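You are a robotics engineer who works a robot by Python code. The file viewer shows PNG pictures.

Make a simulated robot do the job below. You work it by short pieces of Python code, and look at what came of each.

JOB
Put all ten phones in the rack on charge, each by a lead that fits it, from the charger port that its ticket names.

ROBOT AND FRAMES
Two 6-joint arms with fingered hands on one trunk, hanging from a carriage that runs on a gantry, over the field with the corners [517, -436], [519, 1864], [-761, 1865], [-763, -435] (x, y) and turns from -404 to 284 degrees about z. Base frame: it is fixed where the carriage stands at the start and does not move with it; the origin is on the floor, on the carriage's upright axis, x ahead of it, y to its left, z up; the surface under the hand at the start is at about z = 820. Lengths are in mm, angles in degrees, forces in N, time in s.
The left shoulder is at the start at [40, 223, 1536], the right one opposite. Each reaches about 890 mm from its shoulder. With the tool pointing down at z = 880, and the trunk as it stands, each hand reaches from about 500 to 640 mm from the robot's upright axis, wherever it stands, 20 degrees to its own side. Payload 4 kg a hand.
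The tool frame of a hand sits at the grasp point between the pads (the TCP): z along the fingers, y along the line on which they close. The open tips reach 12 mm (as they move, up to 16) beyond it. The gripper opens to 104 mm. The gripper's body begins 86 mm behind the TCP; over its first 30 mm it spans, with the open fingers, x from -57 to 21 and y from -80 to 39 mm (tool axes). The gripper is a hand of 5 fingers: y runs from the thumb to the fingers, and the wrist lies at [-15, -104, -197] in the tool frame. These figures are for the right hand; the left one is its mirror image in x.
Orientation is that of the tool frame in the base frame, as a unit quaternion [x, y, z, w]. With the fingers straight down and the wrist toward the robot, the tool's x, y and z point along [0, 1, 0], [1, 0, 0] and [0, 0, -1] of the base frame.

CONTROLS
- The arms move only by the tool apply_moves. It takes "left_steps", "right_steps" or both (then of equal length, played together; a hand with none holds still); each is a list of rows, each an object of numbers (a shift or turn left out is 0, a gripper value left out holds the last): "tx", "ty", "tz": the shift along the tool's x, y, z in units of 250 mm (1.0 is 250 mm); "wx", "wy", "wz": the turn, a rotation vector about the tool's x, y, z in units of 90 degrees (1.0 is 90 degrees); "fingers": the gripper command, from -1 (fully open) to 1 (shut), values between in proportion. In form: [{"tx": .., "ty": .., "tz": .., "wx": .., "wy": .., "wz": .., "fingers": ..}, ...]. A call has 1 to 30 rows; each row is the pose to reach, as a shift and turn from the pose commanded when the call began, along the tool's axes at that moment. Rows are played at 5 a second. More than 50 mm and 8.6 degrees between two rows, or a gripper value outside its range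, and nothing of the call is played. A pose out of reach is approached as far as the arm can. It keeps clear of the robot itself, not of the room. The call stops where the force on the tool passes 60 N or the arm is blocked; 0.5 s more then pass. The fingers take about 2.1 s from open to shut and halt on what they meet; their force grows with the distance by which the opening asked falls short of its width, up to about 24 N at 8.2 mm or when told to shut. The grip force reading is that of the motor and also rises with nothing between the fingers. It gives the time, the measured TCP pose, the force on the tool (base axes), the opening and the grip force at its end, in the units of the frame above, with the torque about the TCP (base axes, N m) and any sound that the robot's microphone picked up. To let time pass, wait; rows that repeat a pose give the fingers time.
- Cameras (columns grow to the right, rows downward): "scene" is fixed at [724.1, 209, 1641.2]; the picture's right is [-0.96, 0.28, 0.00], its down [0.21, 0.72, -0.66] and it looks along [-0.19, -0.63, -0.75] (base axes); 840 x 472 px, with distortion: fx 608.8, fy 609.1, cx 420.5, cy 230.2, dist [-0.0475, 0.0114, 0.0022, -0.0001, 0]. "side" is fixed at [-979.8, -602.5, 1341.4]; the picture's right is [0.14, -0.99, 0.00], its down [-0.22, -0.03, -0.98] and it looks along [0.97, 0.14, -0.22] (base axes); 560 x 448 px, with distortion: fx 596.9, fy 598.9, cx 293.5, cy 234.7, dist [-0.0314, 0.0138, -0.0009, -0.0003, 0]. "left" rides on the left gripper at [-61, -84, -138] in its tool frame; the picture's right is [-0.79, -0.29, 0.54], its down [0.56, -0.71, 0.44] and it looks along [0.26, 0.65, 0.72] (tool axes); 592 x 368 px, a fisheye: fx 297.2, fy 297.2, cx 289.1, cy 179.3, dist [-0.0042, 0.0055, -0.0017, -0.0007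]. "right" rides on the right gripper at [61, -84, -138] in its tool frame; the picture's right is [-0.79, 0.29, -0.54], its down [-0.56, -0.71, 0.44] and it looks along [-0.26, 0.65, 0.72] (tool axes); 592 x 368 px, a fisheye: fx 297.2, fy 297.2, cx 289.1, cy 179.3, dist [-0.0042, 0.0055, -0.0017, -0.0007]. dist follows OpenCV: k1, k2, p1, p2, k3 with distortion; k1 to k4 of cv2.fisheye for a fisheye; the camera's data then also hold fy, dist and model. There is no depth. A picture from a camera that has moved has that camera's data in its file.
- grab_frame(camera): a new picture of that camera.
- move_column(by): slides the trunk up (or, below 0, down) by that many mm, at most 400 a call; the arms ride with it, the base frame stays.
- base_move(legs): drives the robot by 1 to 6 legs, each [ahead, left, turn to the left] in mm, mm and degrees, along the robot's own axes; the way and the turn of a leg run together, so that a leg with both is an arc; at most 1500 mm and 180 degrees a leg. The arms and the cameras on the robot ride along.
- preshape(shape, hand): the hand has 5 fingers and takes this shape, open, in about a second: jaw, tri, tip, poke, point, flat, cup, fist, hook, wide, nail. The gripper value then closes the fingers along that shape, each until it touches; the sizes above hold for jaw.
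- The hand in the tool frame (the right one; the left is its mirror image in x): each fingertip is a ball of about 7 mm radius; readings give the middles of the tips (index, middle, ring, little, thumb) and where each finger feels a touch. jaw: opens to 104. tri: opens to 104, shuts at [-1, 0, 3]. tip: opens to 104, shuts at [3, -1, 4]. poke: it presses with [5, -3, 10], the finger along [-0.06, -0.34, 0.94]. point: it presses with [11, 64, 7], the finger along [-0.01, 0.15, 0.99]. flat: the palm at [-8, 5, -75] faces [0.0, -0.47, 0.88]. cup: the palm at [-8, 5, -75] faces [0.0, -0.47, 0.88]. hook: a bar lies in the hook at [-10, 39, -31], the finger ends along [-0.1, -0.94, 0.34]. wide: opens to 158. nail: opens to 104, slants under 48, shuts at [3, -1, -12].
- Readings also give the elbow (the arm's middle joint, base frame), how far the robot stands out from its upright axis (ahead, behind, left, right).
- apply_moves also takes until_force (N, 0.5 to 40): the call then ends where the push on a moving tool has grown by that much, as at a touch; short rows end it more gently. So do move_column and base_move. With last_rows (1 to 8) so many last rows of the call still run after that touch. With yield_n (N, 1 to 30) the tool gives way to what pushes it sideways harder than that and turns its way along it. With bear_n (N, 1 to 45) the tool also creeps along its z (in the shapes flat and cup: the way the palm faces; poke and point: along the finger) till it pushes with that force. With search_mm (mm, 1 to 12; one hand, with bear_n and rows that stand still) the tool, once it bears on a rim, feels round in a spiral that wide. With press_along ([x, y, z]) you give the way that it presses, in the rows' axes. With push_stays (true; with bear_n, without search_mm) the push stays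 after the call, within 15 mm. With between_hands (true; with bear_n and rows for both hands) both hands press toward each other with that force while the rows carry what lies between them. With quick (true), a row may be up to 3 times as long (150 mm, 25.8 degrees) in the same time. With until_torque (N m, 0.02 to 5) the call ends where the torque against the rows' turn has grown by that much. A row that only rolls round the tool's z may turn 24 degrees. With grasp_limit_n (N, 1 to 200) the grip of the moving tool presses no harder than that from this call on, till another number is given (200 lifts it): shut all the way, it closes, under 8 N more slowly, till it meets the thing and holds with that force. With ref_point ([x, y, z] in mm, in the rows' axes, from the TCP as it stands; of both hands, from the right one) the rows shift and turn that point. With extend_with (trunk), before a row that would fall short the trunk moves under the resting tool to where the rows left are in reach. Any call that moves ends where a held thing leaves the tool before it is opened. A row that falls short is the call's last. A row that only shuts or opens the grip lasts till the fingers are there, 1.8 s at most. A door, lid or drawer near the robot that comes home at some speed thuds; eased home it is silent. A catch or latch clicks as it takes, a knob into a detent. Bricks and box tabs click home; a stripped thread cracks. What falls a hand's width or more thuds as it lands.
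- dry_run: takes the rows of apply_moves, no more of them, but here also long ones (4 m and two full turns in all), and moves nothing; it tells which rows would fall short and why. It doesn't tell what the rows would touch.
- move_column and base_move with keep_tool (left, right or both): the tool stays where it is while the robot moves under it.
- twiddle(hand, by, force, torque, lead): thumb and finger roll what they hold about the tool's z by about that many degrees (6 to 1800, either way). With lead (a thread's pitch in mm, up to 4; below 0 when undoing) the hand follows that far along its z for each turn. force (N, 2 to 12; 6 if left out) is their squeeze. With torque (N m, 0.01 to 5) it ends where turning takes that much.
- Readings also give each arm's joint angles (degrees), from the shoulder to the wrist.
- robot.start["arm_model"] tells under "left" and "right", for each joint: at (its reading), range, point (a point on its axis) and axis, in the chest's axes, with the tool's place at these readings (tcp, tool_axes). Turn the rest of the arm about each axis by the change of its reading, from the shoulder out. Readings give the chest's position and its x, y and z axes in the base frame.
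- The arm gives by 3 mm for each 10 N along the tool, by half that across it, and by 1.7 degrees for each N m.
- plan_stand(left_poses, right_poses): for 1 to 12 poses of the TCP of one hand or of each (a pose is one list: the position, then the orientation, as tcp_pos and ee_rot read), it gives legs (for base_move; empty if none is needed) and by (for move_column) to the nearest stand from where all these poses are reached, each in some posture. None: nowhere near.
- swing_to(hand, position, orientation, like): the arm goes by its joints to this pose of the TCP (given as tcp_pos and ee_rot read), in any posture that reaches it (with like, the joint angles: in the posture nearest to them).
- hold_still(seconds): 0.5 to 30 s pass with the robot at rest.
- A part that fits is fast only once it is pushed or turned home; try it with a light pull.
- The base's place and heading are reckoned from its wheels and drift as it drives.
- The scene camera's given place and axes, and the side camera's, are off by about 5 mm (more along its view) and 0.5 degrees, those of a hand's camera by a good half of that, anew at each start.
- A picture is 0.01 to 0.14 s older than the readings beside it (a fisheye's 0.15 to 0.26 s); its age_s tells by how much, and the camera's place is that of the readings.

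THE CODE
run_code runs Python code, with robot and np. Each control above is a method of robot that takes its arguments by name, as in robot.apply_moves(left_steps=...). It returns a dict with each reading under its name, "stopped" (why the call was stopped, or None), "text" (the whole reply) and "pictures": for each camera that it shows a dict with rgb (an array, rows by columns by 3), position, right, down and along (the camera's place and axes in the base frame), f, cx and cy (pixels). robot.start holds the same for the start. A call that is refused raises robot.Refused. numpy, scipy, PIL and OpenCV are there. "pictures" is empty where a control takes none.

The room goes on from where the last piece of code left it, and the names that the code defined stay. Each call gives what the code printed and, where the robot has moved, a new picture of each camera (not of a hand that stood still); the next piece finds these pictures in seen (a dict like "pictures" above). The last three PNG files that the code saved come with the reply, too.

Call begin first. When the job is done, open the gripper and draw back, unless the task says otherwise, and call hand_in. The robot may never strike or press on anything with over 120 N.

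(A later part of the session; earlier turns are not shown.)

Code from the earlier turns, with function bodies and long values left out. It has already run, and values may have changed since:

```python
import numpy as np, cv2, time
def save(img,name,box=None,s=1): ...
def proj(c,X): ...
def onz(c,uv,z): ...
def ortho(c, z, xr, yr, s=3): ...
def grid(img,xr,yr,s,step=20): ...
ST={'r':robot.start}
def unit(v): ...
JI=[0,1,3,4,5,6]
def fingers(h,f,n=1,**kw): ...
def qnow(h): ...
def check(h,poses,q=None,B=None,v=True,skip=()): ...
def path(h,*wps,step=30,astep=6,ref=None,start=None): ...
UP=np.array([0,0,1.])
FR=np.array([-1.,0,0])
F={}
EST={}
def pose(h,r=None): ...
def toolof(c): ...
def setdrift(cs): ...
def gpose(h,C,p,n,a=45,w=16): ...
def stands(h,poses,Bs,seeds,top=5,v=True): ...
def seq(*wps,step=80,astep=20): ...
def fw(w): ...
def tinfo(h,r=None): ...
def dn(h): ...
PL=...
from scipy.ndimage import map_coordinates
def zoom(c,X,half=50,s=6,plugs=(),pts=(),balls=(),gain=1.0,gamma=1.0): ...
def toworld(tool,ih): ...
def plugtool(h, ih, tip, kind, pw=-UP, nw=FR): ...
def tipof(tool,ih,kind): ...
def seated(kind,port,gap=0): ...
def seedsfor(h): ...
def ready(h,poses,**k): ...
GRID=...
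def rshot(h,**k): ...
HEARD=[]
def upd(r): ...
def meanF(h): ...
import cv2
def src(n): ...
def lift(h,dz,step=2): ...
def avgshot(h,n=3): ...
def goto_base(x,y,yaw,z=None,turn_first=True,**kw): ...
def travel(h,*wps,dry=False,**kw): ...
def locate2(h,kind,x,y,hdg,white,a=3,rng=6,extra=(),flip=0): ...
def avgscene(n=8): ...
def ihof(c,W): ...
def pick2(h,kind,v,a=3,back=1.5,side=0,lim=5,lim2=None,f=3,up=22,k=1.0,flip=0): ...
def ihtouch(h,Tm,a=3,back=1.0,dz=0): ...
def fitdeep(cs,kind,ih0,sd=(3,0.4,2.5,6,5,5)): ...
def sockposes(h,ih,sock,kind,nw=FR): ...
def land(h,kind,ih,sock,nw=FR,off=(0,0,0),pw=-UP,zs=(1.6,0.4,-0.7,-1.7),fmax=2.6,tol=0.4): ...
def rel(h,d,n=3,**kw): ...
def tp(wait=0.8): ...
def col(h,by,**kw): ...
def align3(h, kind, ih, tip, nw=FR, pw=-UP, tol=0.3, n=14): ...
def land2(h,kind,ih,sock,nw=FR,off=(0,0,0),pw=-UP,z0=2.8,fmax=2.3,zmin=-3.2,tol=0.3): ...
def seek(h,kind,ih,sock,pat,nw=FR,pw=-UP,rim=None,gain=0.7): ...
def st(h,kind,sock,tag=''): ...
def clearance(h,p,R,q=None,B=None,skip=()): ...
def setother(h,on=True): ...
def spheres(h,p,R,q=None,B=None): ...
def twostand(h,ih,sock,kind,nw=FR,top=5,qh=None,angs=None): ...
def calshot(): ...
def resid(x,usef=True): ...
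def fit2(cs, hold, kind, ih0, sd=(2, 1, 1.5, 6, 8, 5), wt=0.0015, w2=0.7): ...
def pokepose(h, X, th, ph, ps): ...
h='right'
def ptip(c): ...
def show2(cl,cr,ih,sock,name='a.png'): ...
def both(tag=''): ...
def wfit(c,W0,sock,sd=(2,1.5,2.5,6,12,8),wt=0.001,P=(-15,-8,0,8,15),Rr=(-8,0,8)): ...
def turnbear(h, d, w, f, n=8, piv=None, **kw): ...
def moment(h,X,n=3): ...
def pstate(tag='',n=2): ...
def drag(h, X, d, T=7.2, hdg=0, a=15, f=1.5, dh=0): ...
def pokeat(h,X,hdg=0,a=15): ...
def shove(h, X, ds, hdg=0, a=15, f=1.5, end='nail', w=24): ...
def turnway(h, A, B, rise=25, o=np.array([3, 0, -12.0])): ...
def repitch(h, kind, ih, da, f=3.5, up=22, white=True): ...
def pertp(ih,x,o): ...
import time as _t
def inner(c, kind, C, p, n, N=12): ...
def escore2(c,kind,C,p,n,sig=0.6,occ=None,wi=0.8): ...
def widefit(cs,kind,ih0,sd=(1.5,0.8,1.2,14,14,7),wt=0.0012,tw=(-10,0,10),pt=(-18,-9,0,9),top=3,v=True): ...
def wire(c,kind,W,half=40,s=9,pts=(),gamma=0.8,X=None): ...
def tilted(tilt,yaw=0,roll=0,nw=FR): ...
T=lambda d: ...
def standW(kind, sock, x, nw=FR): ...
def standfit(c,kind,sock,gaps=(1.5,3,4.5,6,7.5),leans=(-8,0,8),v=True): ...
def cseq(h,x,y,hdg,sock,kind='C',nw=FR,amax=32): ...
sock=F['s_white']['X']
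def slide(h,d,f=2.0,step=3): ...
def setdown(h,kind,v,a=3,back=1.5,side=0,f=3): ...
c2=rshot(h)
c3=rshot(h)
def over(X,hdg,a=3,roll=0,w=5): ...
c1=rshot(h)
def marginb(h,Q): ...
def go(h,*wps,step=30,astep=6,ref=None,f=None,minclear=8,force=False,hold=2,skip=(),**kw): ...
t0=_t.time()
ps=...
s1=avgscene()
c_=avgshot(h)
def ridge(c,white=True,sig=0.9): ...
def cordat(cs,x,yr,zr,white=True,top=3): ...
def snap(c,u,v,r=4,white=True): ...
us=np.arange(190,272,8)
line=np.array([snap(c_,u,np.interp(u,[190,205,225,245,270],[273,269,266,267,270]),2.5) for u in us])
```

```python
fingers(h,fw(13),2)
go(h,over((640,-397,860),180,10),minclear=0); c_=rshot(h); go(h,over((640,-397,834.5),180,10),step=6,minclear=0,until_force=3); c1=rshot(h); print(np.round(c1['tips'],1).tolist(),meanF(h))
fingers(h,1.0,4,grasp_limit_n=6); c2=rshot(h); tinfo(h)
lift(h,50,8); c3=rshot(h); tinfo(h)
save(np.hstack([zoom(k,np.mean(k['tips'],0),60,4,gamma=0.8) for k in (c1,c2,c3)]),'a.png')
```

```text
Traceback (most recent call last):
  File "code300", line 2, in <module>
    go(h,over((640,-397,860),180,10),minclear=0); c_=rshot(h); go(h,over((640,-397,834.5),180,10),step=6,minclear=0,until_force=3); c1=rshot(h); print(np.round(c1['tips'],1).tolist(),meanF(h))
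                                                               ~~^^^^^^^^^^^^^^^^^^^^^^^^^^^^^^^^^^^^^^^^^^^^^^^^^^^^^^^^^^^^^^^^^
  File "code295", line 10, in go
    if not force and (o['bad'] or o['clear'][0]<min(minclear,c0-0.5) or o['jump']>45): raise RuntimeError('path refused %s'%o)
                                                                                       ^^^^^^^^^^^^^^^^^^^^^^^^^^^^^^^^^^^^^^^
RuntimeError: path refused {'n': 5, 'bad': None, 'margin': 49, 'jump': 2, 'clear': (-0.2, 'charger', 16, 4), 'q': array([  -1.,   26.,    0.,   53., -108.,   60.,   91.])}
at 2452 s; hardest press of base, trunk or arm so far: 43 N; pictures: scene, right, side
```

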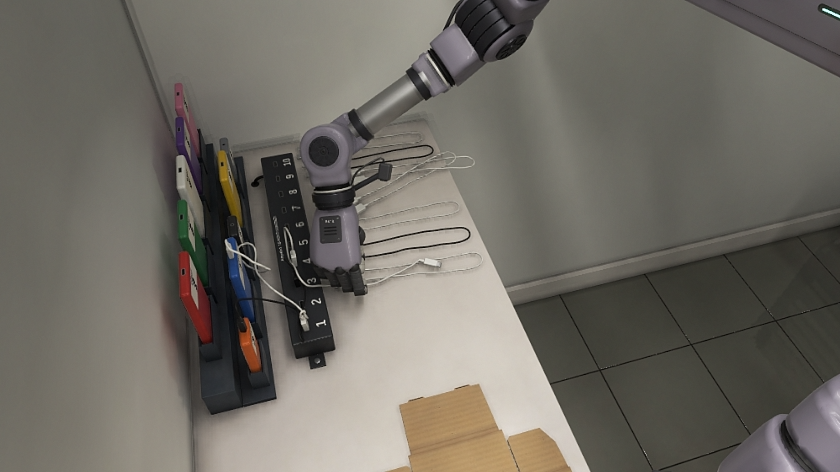

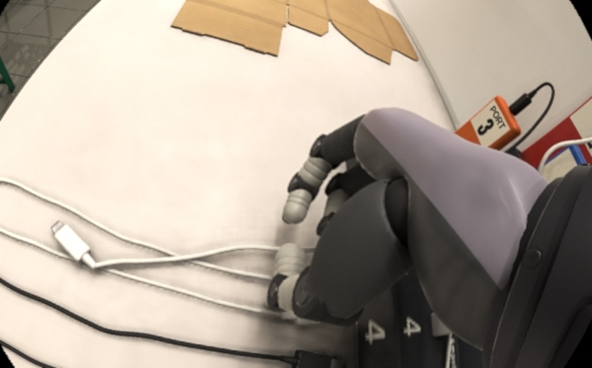

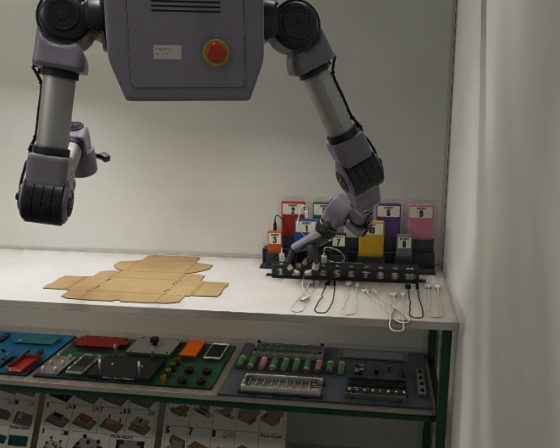

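```python
go(h,over((638,-397,860),180,-8),minclear=0); c_=rshot(h); go(h,over((638,-397,834),180,-8),step=6,minclear=0,until_force=3); c1=rshot(h); print(np.round(c1['tips'],1).tolist(),meanF(h))
fingers(h,1.0,4,grasp_limit_n=6); c2=rshot(h); tinfo(h)
lift(h,60,8); c3=rshot(h); tinfo(h)
save(np.hstack([zoom(k,np.mean(k['tips'],0),60,4,gamma=0.8) for k in (c1,c2,c3)]),'a.png')
```

```text
[[638.9, -381.9, 830.9], [634.8, -410.9, 831.6]] [ 0.24 -0.11  0.17]
r w 0.2 g 5.9 F [0.05, -0.11, 0.01] I [6.7, 2.2, -11.8] T [0.8, -9.0, -13.1] touch None [] 
r w 0.2 g 5.5 F [-0.04, -0.1, 0.36] I [6.7, 2.2, -11.8] T [0.8, -9.0, -13.1] touch None []
at 2463 s; hardest press of base, trunk or arm so far: 43 N; pictures: scene, right, side, a.png
```

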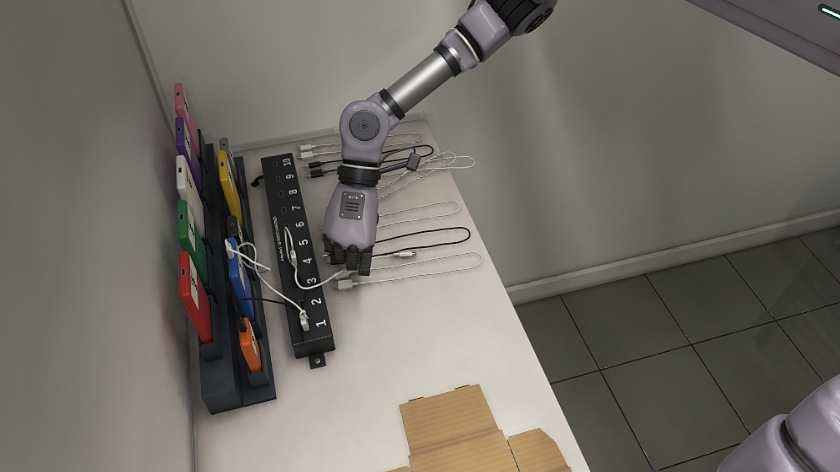

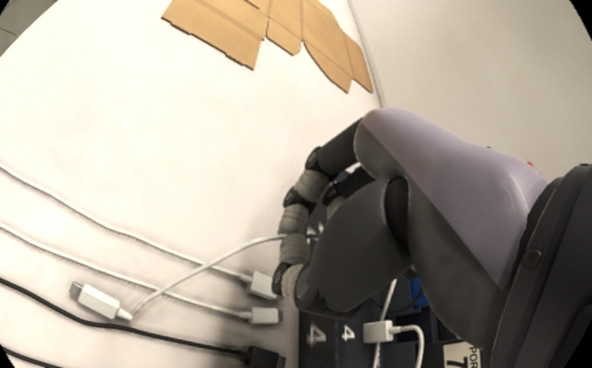

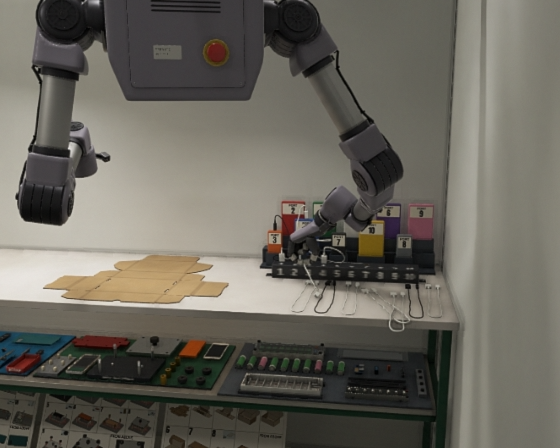

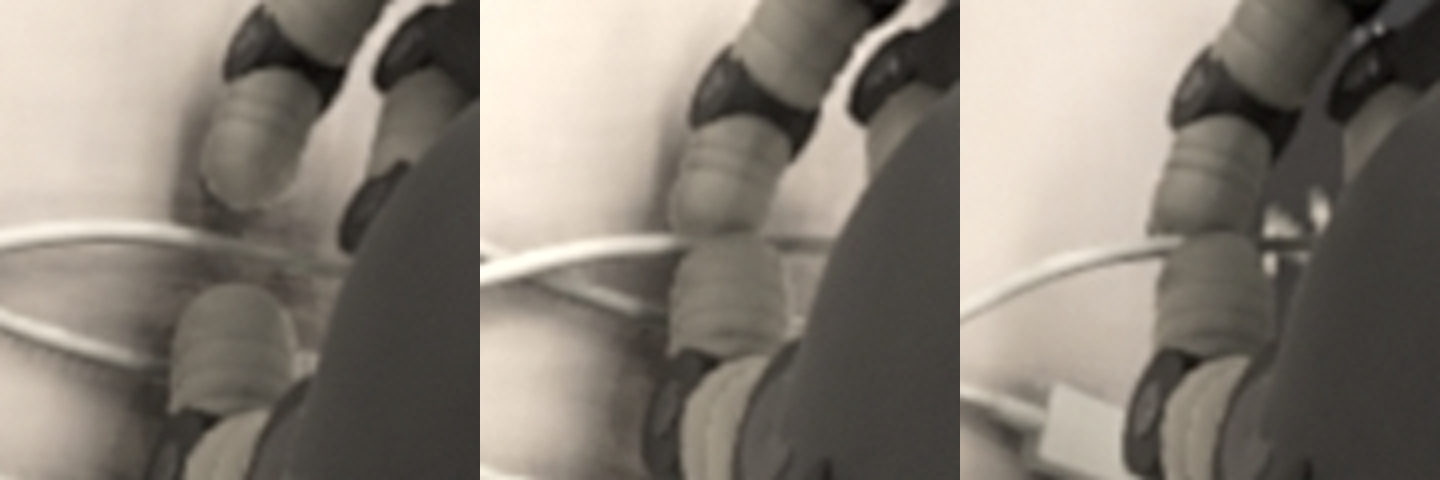

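```python
ws=[over((625,-397,975),180,-8),over((575,-320,975),180,-8)]
ws2=[over((575,-320,935),180,-8),over((625,-300,880),180,-8),over((645,-290,838),180,-8)]
print(check(h,path(h,*ws,*ws2),v=False))
go(h,*ws,step=10); upd(robot.hold_still(seconds=1)); c1=rshot(h); s1=avgscene(); tinfo(h)
save(np.hstack([zoom(s1,np.array([550,-320,900.]),70,4),zoom(c1,np.array([520,-340,880.]),140,2)]),'a.png')
```

```text
{'n': 14, 'bad': None, 'margin': 29, 'jump': 7, 'clear': (15.9, 'charger', 16, 13), 'q': array([  -6.,   14.,    0.,   67., -118.,   42.,   90.])}
r w 0.2 g 6.3 F [-0.08, 0.19, -0.13] I [6.7, 2.2, -11.8] T [0.8, -9.0, -13.1] touch None []
at 2469 s; hardest press of base, trunk or arm so far: 43 N; pictures: scene, right, side, a.png
```

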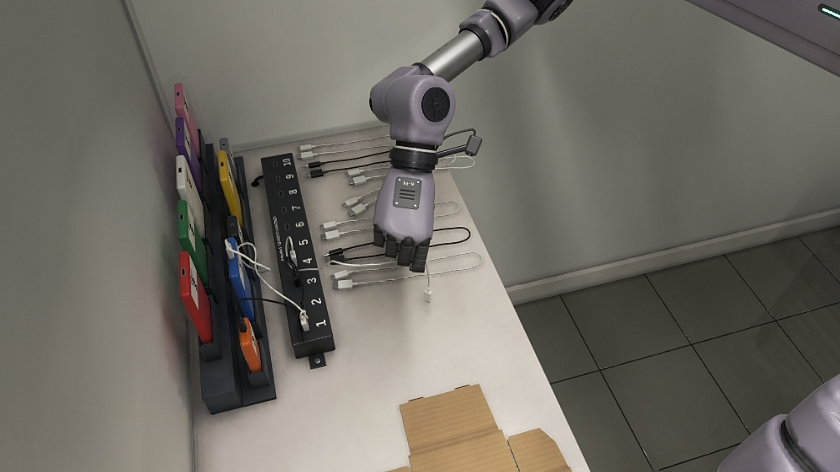

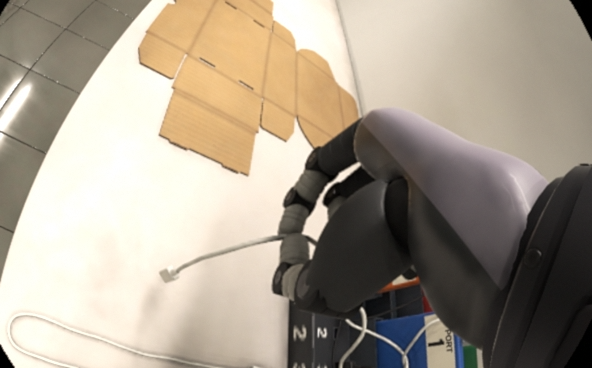

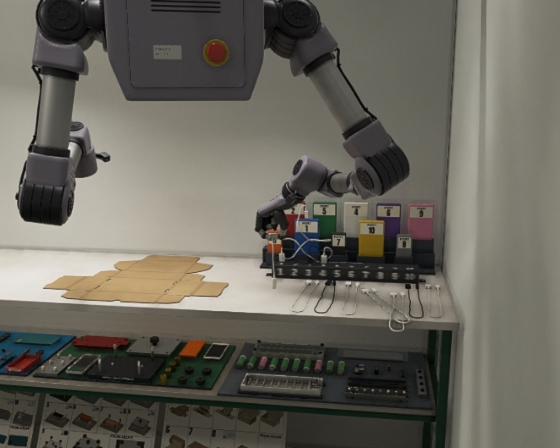

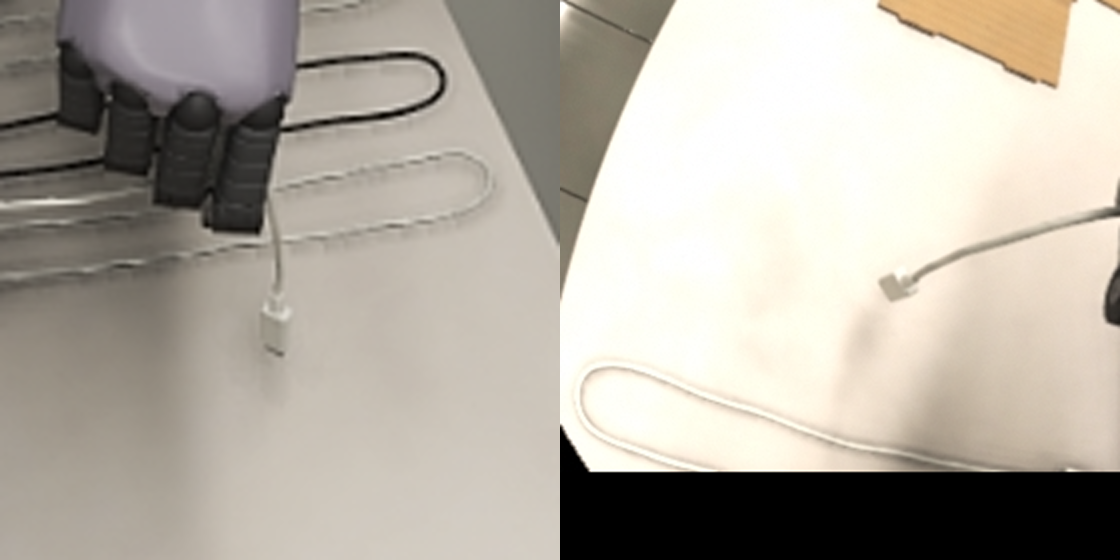

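```python
ws=[over(X,180,-8) for X in ((540,-325,972),(543,-325,955),(600,-305,925),(638,-295,880),(652,-282,838))]
go(h,*ws,step=6); c1=rshot(h)
fingers(h,fw(20),3); lift(h,40,8); go(h,over((560,-300,885),180,3)); c_=rshot(h); s1=avgscene()
save(np.hstack([grid(ortho(k,823,(460,680),(-380,-220),3),(460,680),(-380,-220),3,40) for k in (s1,c_)]),'a.png')
```

```text
at 2484 s; hardest press of base, trunk or arm so far: 43 N; pictures: scene, right, side, a.png
```

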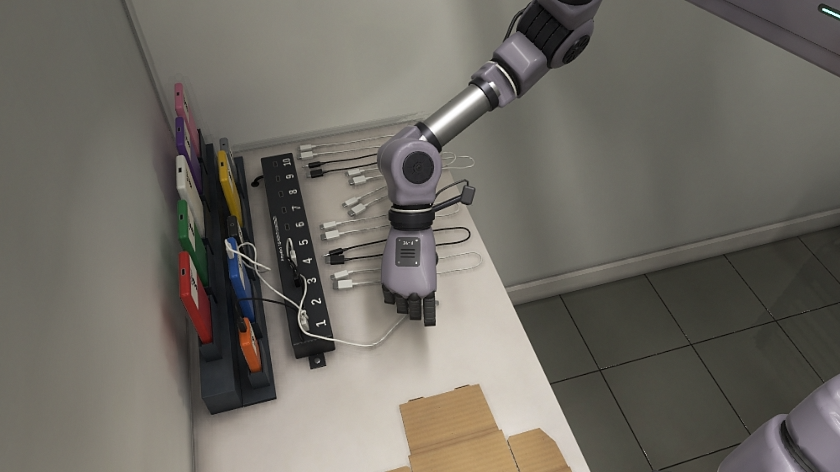

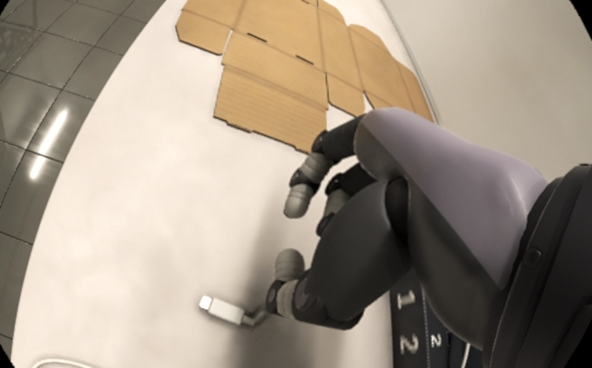

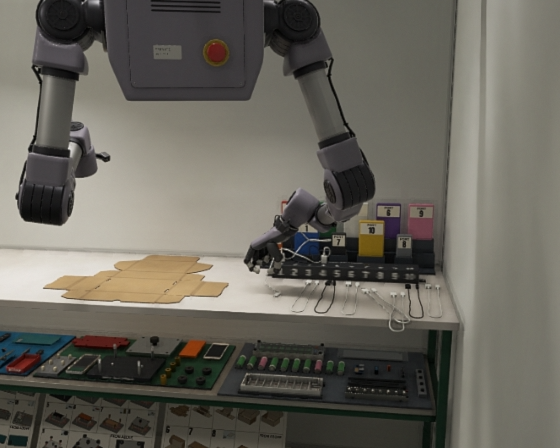

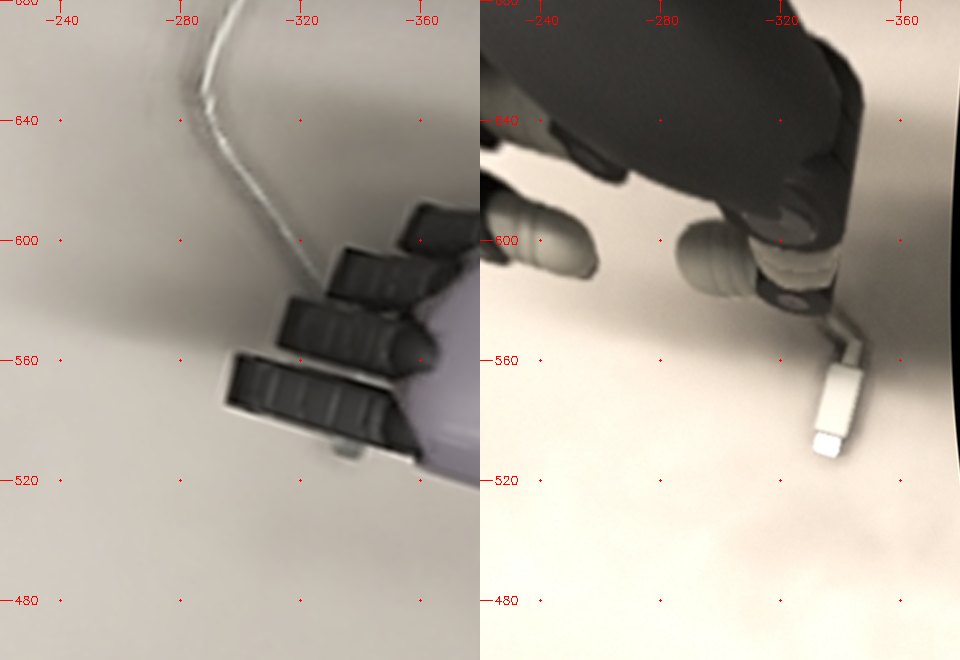

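```python
v,c_=locate2(h,'C',546,-339,168,True,rng=5)
ih,cs=pick2(h,'C',v,a=3,back=4.5,lim=5,lim2=12)
if ih is not None:
    c3=avgshot(h); ih=widefit([c3],'C',ih,sd=(2,1,2.5,10,10,7),pt=(-8,0,8),tw=(-8,0,8)); print(ih)
    save(np.hstack([wire(c_,'C',c_['W'][1:],40,6),wire(cs[1],'C',toworld(toolof(cs[1]),ih),40,6),wire(c3,'C',toworld(toolof(c3),ih),40,6)]),'a.png')
```

```text
flat [ 545.71 -338.91  165.89] 0.349 n 0
r w 19.5 g 0.0 F [-1.08, -0.16, 3.98] I [7.0, 15.0, -12.2] T [-0.3, -16.9, -12.8] touch [[4.8, 13.6, -5.1], None, None, None, [3.6, -14.2, -5.1]] [] 
 tips [array([ 556.33, -324.67,  827.32]), array([ 547.36, -356.15,  827.75])] 0
r w 7.4 g 11.8 F [-0.63, 0.62, 3.05] I [6.7, 7.4, -13.3] T [-0.6, -12.4, -13.5] touch [[5.5, 4.5, -12.3], None, None, None, [1.1, -6.5, -12.8]] [] 
r w 7.1 g 11.8 F [-0.25, 0.0, -0.04] I [7.5, 7.6, -12.5] T [-0.6, -12.4, -13.5] touch [[4.8, 4.3, -12.7], None, None, None, [1.0, -7.0, -13.0]] [] 
 in hand [-0.28 -0.62  0.25 -0.4   5.84  1.39] 0.26
  (array([ 7.54, -1.38, -8.25]), array([ 0.9 , -0.4 ,  0.15]), array([ 0.14, -0.05, -0.99]))
 wide [(0.332, [0.2, -0.3, 0.1, -13.3, 8.2, -4.6]), (0.324, [0.5, -0.9, 0.0, -12.6, 3.3, -1.1]), (0.305, [1.3, -0.4, -0.4, -12.6, -6.0, -0.9])]
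(array([ 7.84, -0.89, -7.89]), array([ 0.91, -0.31,  0.28]), array([ 0.18, -0.32, -0.93]))
at 2499 s; hardest press of base, trunk or arm so far: 43 N; pictures: scene, right, side, a.png
```

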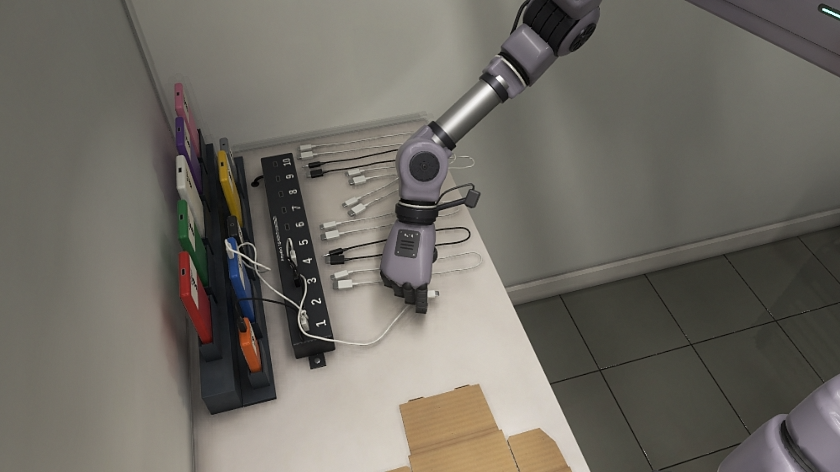

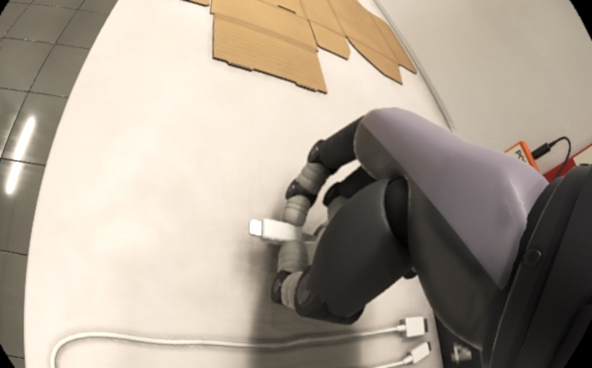

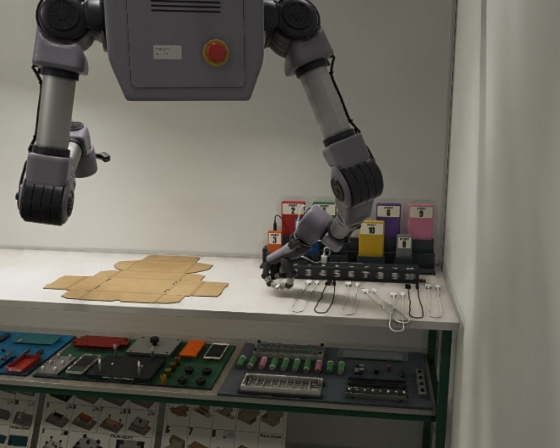

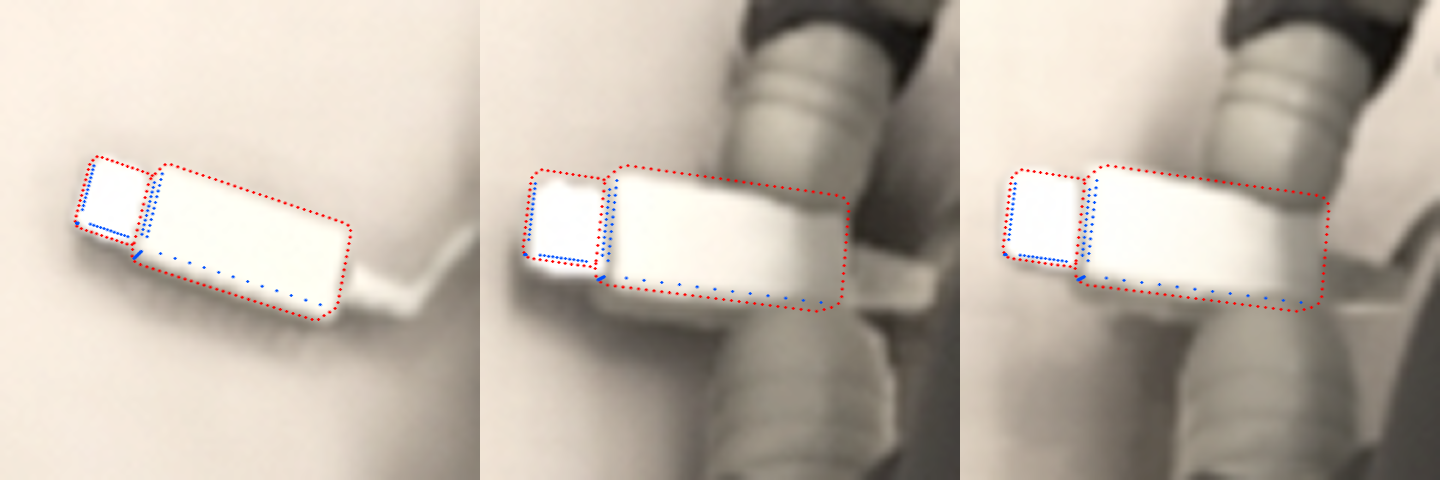

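```python
IHC=(np.array([3.1,-2.5,-12.6]),unit([0.94,-0.35,0.0]),unit([0.0,0.0,-1.0]))
def ihdeep(h,back):
    C,p,n=IHC; m=np.array([1 if h=='right' else -1,1,1.]); return (C+p*back)*m,p*m,n*m
ih=ihdeep(h,4.5); sock=F['s_white']['X']; T=lambda d,kind='C':plugtool(h,ih,sock+np.array(d,float),kind)
p_,R_=pose(h); up_=(p_+[20,0,130],R_)
fin=gpose(h,sock+[0,0,16],-UP,FR,32,10.6)
st_=travel(h,up_,T([-190,90,60]),T([-70,0,60]),T([0,0,12]),T([0,0,-3]),fin,dry=True)
```

```text
stand [ 200. -170. 1390.    0.] poses 19 score 26 [ 31  27  47 -80  57  32]
at 2499 s; hardest press of base, trunk or arm so far: 43 N; pictures: none, as the robot has not moved
```

```python
B,tf,_=st_[0]; goto_base(B[0],B[1],B[3],B[2],tf,keep_tool=h); EST[h]=None
go(h,up_,T([-190,90,60]),step=20,astep=5); c1=rshot(h,wide=True); tinfo(h); s1=avgscene()
if c1['n']>=5: setdrift([c1])
go(h,T([-70,0,60]),T([-25,0,35]),step=15,astep=5); c2=avgshot(h); tinfo(h); print(c2['n'])
ih=widefit([c2],'C',ih,sd=(2,1,1.2,8,10,7),pt=(-8,0,8),tw=(-8,0,8)); print(ih)
save(wire(c2,'C',toworld(toolof(c2),ih),40,8),'a.png')
```

```text
r w 6.5 g 12.4 F [0.07, 0.01, -0.18] I [7.5, 7.6, -12.5] T [0.8, -12.5, -14.2] touch [[5.3, 3.8, -12.8], None, None, None, [2.8, -6.6, -12.8]] [] 
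drift yaw -0.11 at work [-0.84 -0.24 -0.  ]
r w 6.5 g 12.4 F [-0.07, -0.16, -0.18] I [7.5, 7.6, -12.5] T [0.8, -12.5, -14.2] touch [[5.1, 3.7, -13.3], None, None, None, [2.7, -6.7, -12.7]] [] 
17
 wide [(0.222, [2.5, 0.1, -0.2, 0.0, 9.2, -3.2]), (0.218, [3.2, 0.0, -0.2, -2.2, 2.6, 0.5]), (0.213, [3.2, 0.5, 0.4, -13.8, 5.0, -0.3])]
(array([  9.65,  -4.85, -11.8 ]), array([ 0.94, -0.29,  0.16]), array([ 0.15, -0.05, -0.99]))
at 2517 s; hardest press of base, trunk or arm so far: 43 N; pictures: scene, right, left, side, a.png
```

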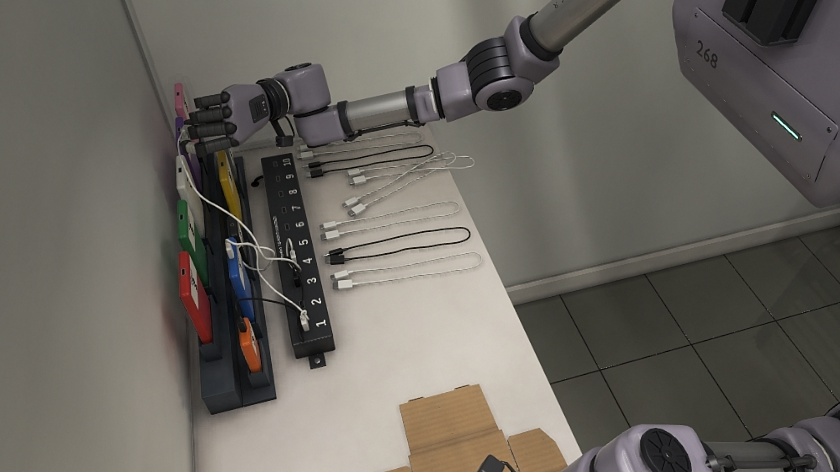

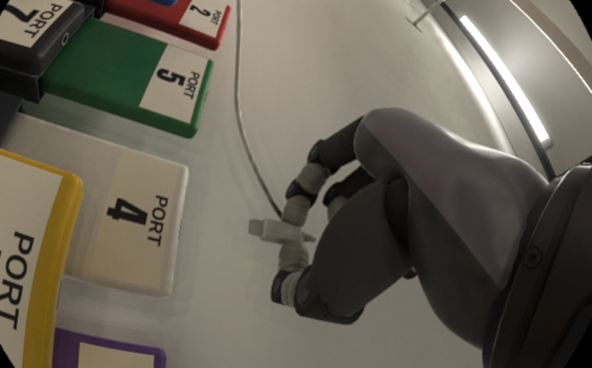

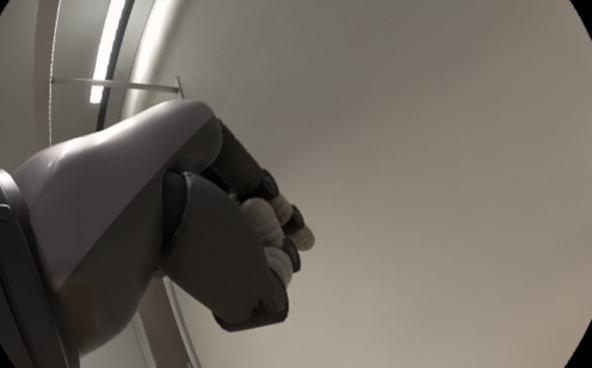

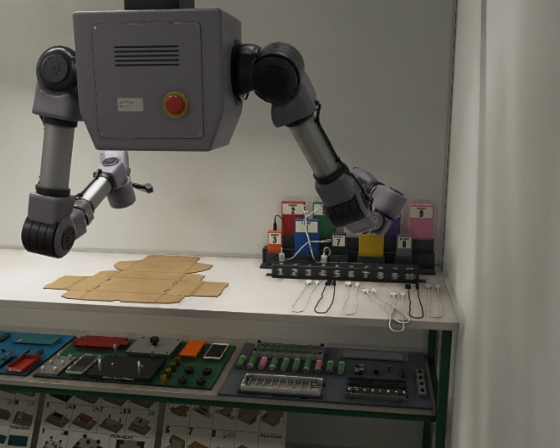

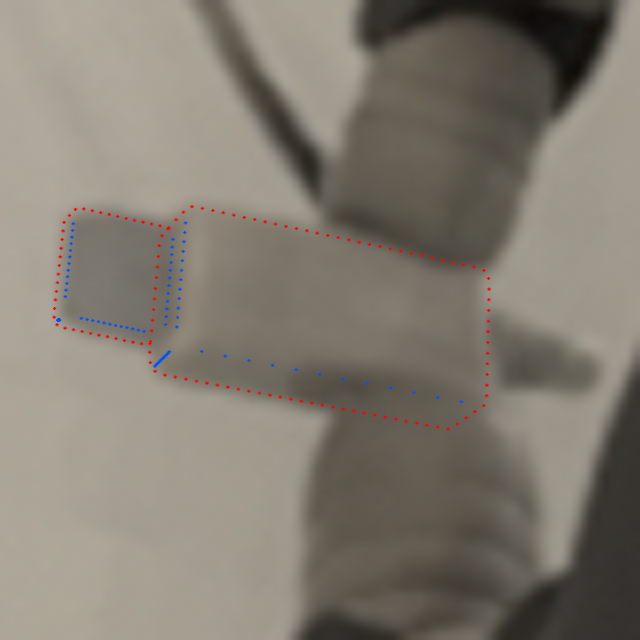

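```python
def movetip(ih,kind,dt):
    C,p,n=ih; tp=ST['r'][h+'_fingertips']; m=(np.array(tp[0])+np.array(tp[4]))/2; o=C+p*((m-C)@p); Lt=PL[kind]['L']/2+PL[kind]['l']
    t=C+p*Lt+dt; p2=unit(t-o); return t-p2*Lt,p2,unit(n-p2*(p2@n))
def onset(h,kind,ih,X,nw=FR,pw=-UP,z0=3.2,fmax=1.8):
    c,e,es=align3(h,kind,ih,X+[0,0,z0],nw,pw,0.9); upd(robot.hold_still(seconds=1.5)); F0=meanF(h); z=e[2]+z0; log=[]; tot=0
    for i in range(10):
        by=-0.8; col(h,by); tot+=by; c=rshot(h,wait=1.0); e=tipof(toolof(c),ih,kind)-X; Fz=(meanF(h)-F0)[2]; log.append((round(float(e[2]),2),round(float(Fz),2)))
        if Fz>fmax or e[2]<-3.5: break
    pts=[(z_,f_) for z_,f_ in log if f_>0.55]; z=np.mean([z_+0.42*f_ for z_,f_ in pts]) if pts else None
    print(' onset',log,'->',None if z is None else round(z,2)); col(h,-tot); return z,c
def gauge(h,kind,ih,sock,nw=FR,pw=-UP,side=11):
    z,c=onset(h,kind,ih,sock+np.cross(nw,UP)*side*(1 if h=='right' else -1),nw,pw)
    if z is None: return ih
    t=tipof(toolof(c),ih,kind); r_=unit(t-c['position']); d=np.clip(-z/r_[2],-4,4)*r_; print(' tip is really off by',np.round(d,2),'ray',np.round(r_,2))
    return movetip(ih,kind,toolof(c)[1].T@d)
go(h,T([-5,11,12]),step=8,minclear=0)
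ih=gauge(h,'C',ih,sock); print(ih)
c_,e,d,tot=land2(h,'C',ih,sock,off=(0,-0.5,0)); c2=avgshot(h); s2=avgscene()
save(np.hstack([wire(c2,'C',toworld(toolof(c2),ih),40,7,[sock],0.7),zoom(s2,sock+[0,0,10],28,10,[('C',*toworld(toolof(c2),ih))],[sock],gamma=0.7)]),'a.png')
```

```text
onset [(2.98, -0.08), (1.92, -0.02), (1.32, -0.17), (0.29, -0.13), (-0.63, 0.65), (-0.64, 0.67), (-1.06, 2.55)] -> -0.23
 tip is really off by [0.93 0.41 0.23] ray [0.89 0.39 0.22]
(array([  9.44,  -4.68, -11.61]), array([ 0.94, -0.27,  0.2 ]), array([ 0.19, -0.06, -0.98]))
 land [ 0.  -0.5] 2 [([0.1, -0.3, -0.1], [0.1, -0.3, 1.3]), ([0.2, -0.3, -0.7], [0.1, 0.0, 1.3]), ([-0.1, -0.1, -1.4], [0.2, -0.2, 2.4])] d -1.5
at 2544 s; hardest press of base, trunk or arm so far: 43 N; pictures: scene, right, left, side, a.png
```

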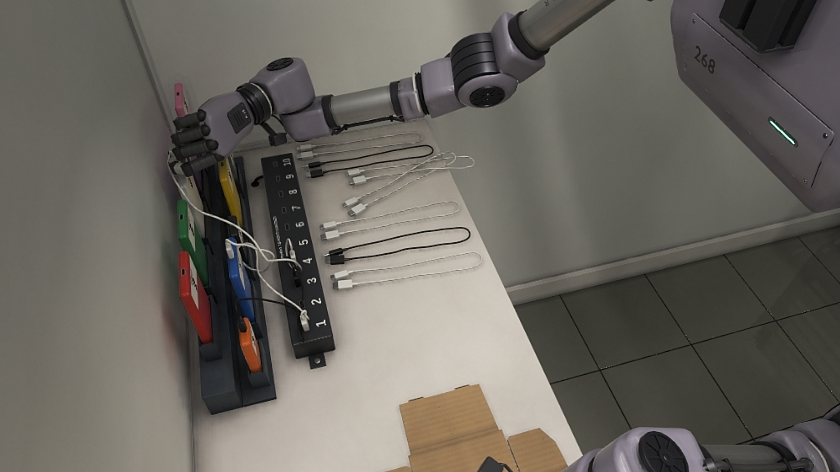

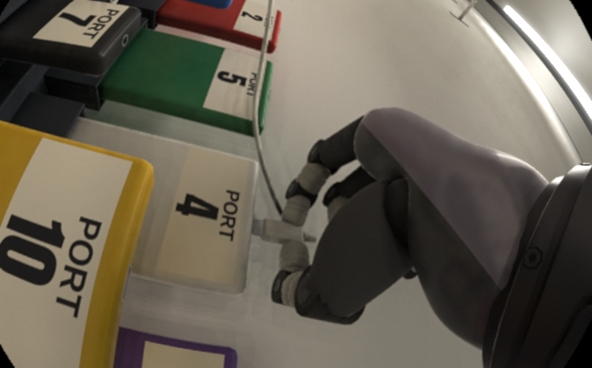

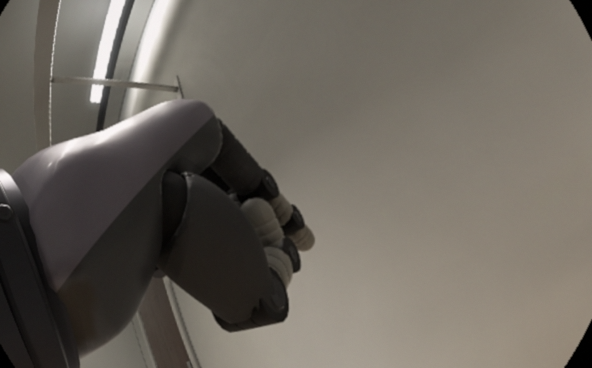

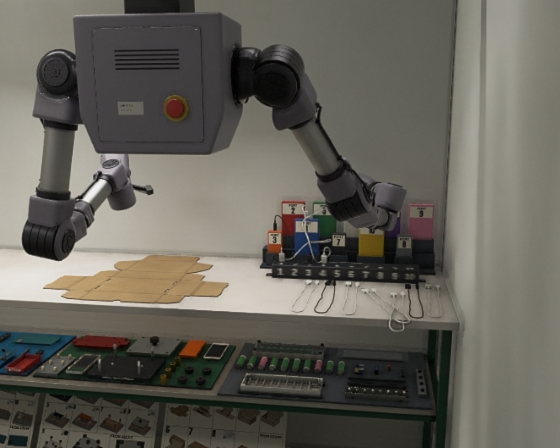

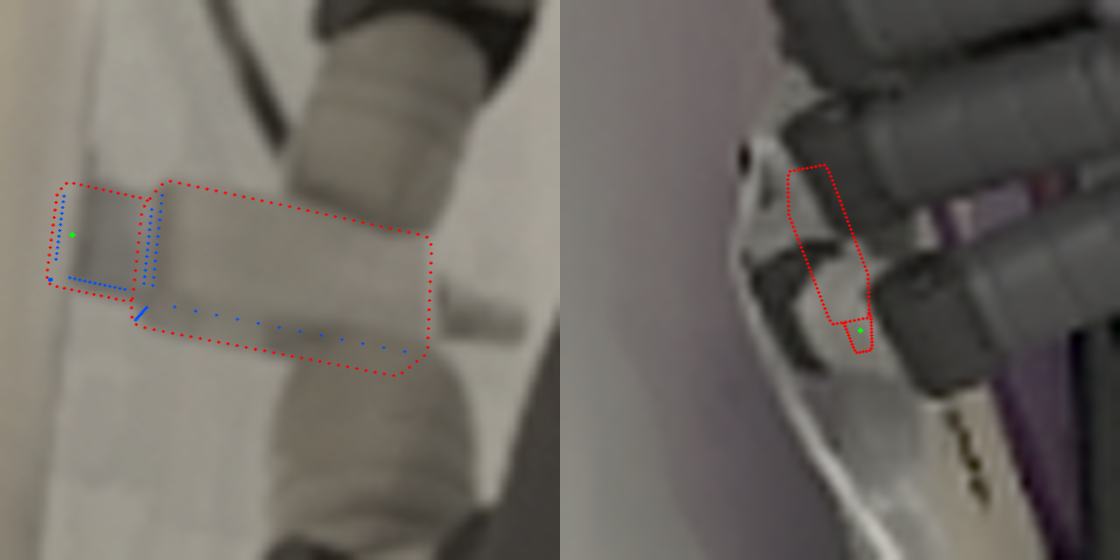

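```python
c0_,m,Fm=pstate('0',1)
turnbear(h,(0,-1.8),(0,0,0),3); c1,m,Fm=pstate('-y',1)
turnbear(h,(0,3.6),(0,0,0),3); c2,m,Fm=pstate('+y',1)
turnbear(h,(0,-1.8),(0,0,0),3); c3,m,Fm=pstate('mid',1)
save(np.hstack([wire(k,'C',seated('C',sock,5.5)[1:],32,7,[sock],0.9) for k in (c0_,c1,c2,c3)]),'a.png')
```

```text
0 pinch [-0.7  0.4 22.7] kin [ 1.   0.5 24.2] F [0.3 0.6 2.7] M [10.  1.  7.] w 6.4 g 11.9 T [0.8, -12.5, -14.2] 20
-y pinch [-0.3 -1.5 22.4] kin [ 2.  -1.3 24.7] F [0.7 0.9 3.1] M [ 25. -20.  -5.] w 6.4 g 11.9 T [0.8, -12.5, -14.2] 19
+y pinch [-0.3  1.8 22.8] kin [ 1.7  0.2 24.7] F [ 0.1 -0.3  2.4] M [11. -4. -5.] w 6.6 g 11.8 T [-0.7, -11.9, -13.5] 18
mid pinch [ 0.2  0.8 22.6] kin [ 2.4 -0.3 24.4] F [0.2 0.4 3. ] M [ -8. -13. -43.] w 6.6 g 11.7 T [-0.7, -11.9, -13.5] 17
at 2551 s; hardest press of base, trunk or arm so far: 43 N; pictures: scene, side, a.png
```

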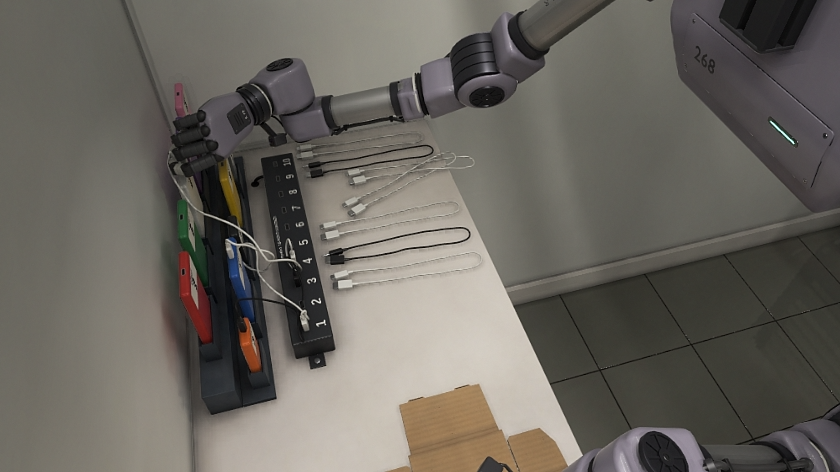

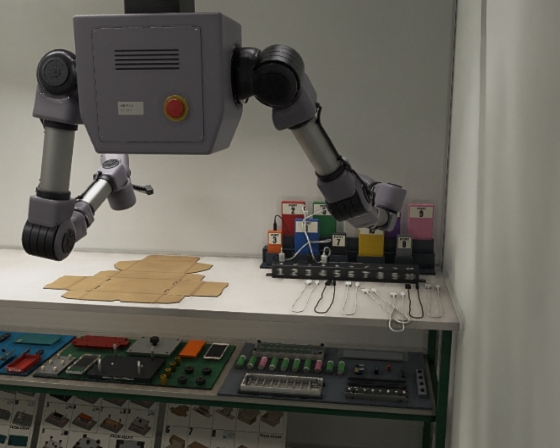

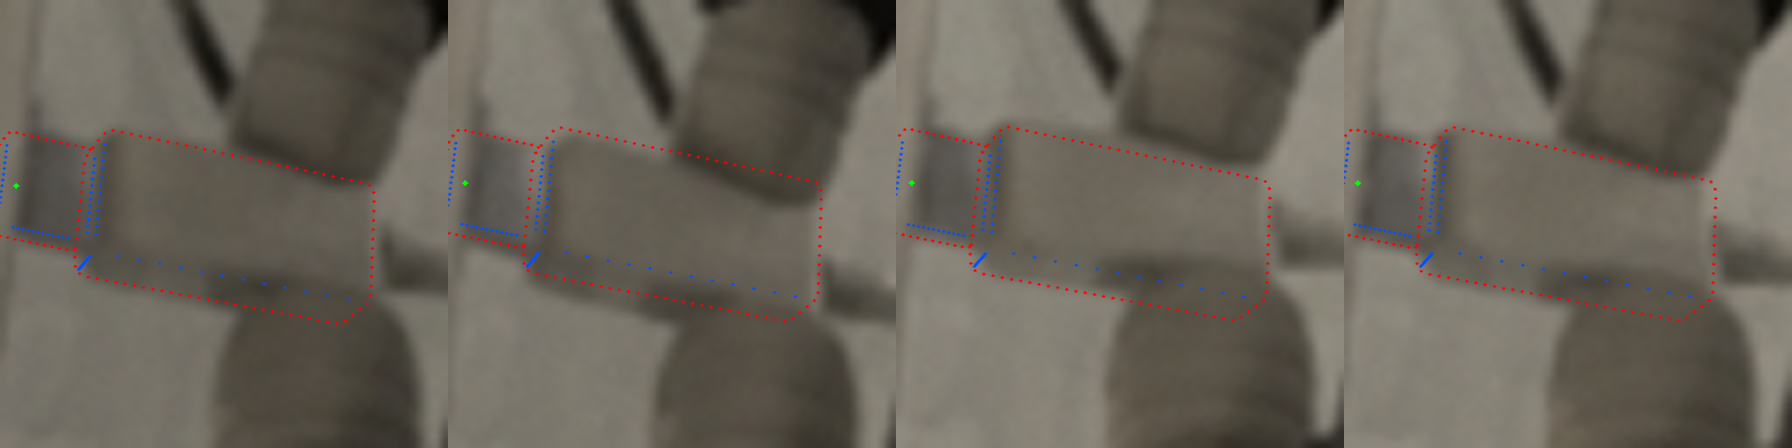

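```python
def squeeze(h,lims,f=3):
    for lim in lims:
        upd(robot.apply_moves(**{h+'_steps':[{'fingers':1.0}]*6},grasp_limit_n=lim,bear_n=f,press_along=dn(h))); EST[h]=None
def home(h,kind,sock,forces,aim=(0,0),m=None,Fm=None,wmin=0.8,kroll=1.2,kp=1.0,nw=FR):
    # push in steps; keep the pinch over aim, turn the hand about the pinch against the side loads
    cs=[]; n0=len(HEARD)
    if m is None: c_,m,Fm=pstate('go',1)
    for f_ in forces:
        d=np.clip((np.array(aim)-m[:2])*0.8,-1.5,1.5); dead=lambda v:np.sign(v)*max(abs(v)-0.6,0)
        w=np.clip([kroll*dead(Fm[1]),-kp*dead(Fm[0]),0],-3,3)
        turnbear(h,d,w,f_); c_,m,Fm=pstate('%s'%f_,1); cs.append(c_)
        if len(HEARD)>n0: break
        if ST['r'][h+'_grip_width']<wmin or Fm[2]<f_-3.5: print(' slipping?'); break
    save(np.hstack([wire(k,kind,seated(kind,sock,3)[1:3]+(nw,),36,max(3,min(7,1700//(72*len(cs)))),[sock],0.7) for k in cs]),'a.png')
    return len(HEARD)>n0 and 'snap' in HEARD[-1][1]
squeeze(h,(16,20))
ok=home(h,'C',sock,(4,7,10,12.5),aim=(-0.3,0.4))
```

```text
go pinch [ 0.3  1.3 22.4] kin [ 1.8  1.2 23.8] F [0.1 1.7 2.8] M [-28.  21. -14.] w 4.7 g 20.1 T [-1.4, -10.2, -13.5] 18
4 pinch [ 0.1  0.3 22.6] kin [ 1.4 -0.2 24. ] F [0.4 2.4 3.8] M [-46.  64. -15.] w 4.3 g 19.9 T [-2.8, -10.0, -13.7] 20
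7 pinch [-0.1  0.4 21.7] kin [ 2.9 -1.  23.4] F [1.1 2.6 6.5] M [-46. -11. -47.] w 4.4 g 20.1 T [-2.8, -10.0, -13.7] 19
10 pinch [ 0.9  1.7 20.8] kin [ 2.8  0.7 22.1] F [0.8 2.8 9.2] M [-25.   0.   5.] w 3.6 g 19.8 T [-4.1, -8.5, -15.2] 16
12.5 pinch [ 0.8  0.9 19.9] kin [ 2.5  1.3 22.1] F [ 1.8  2.6 11.4] M [-7. 70.  7.] w 2.8 g 19.9 T [-5.4, -8.1, -15.0] 15
at 2564 s; hardest press of base, trunk or arm so far: 43 N; pictures: scene, right, side, a.png
```

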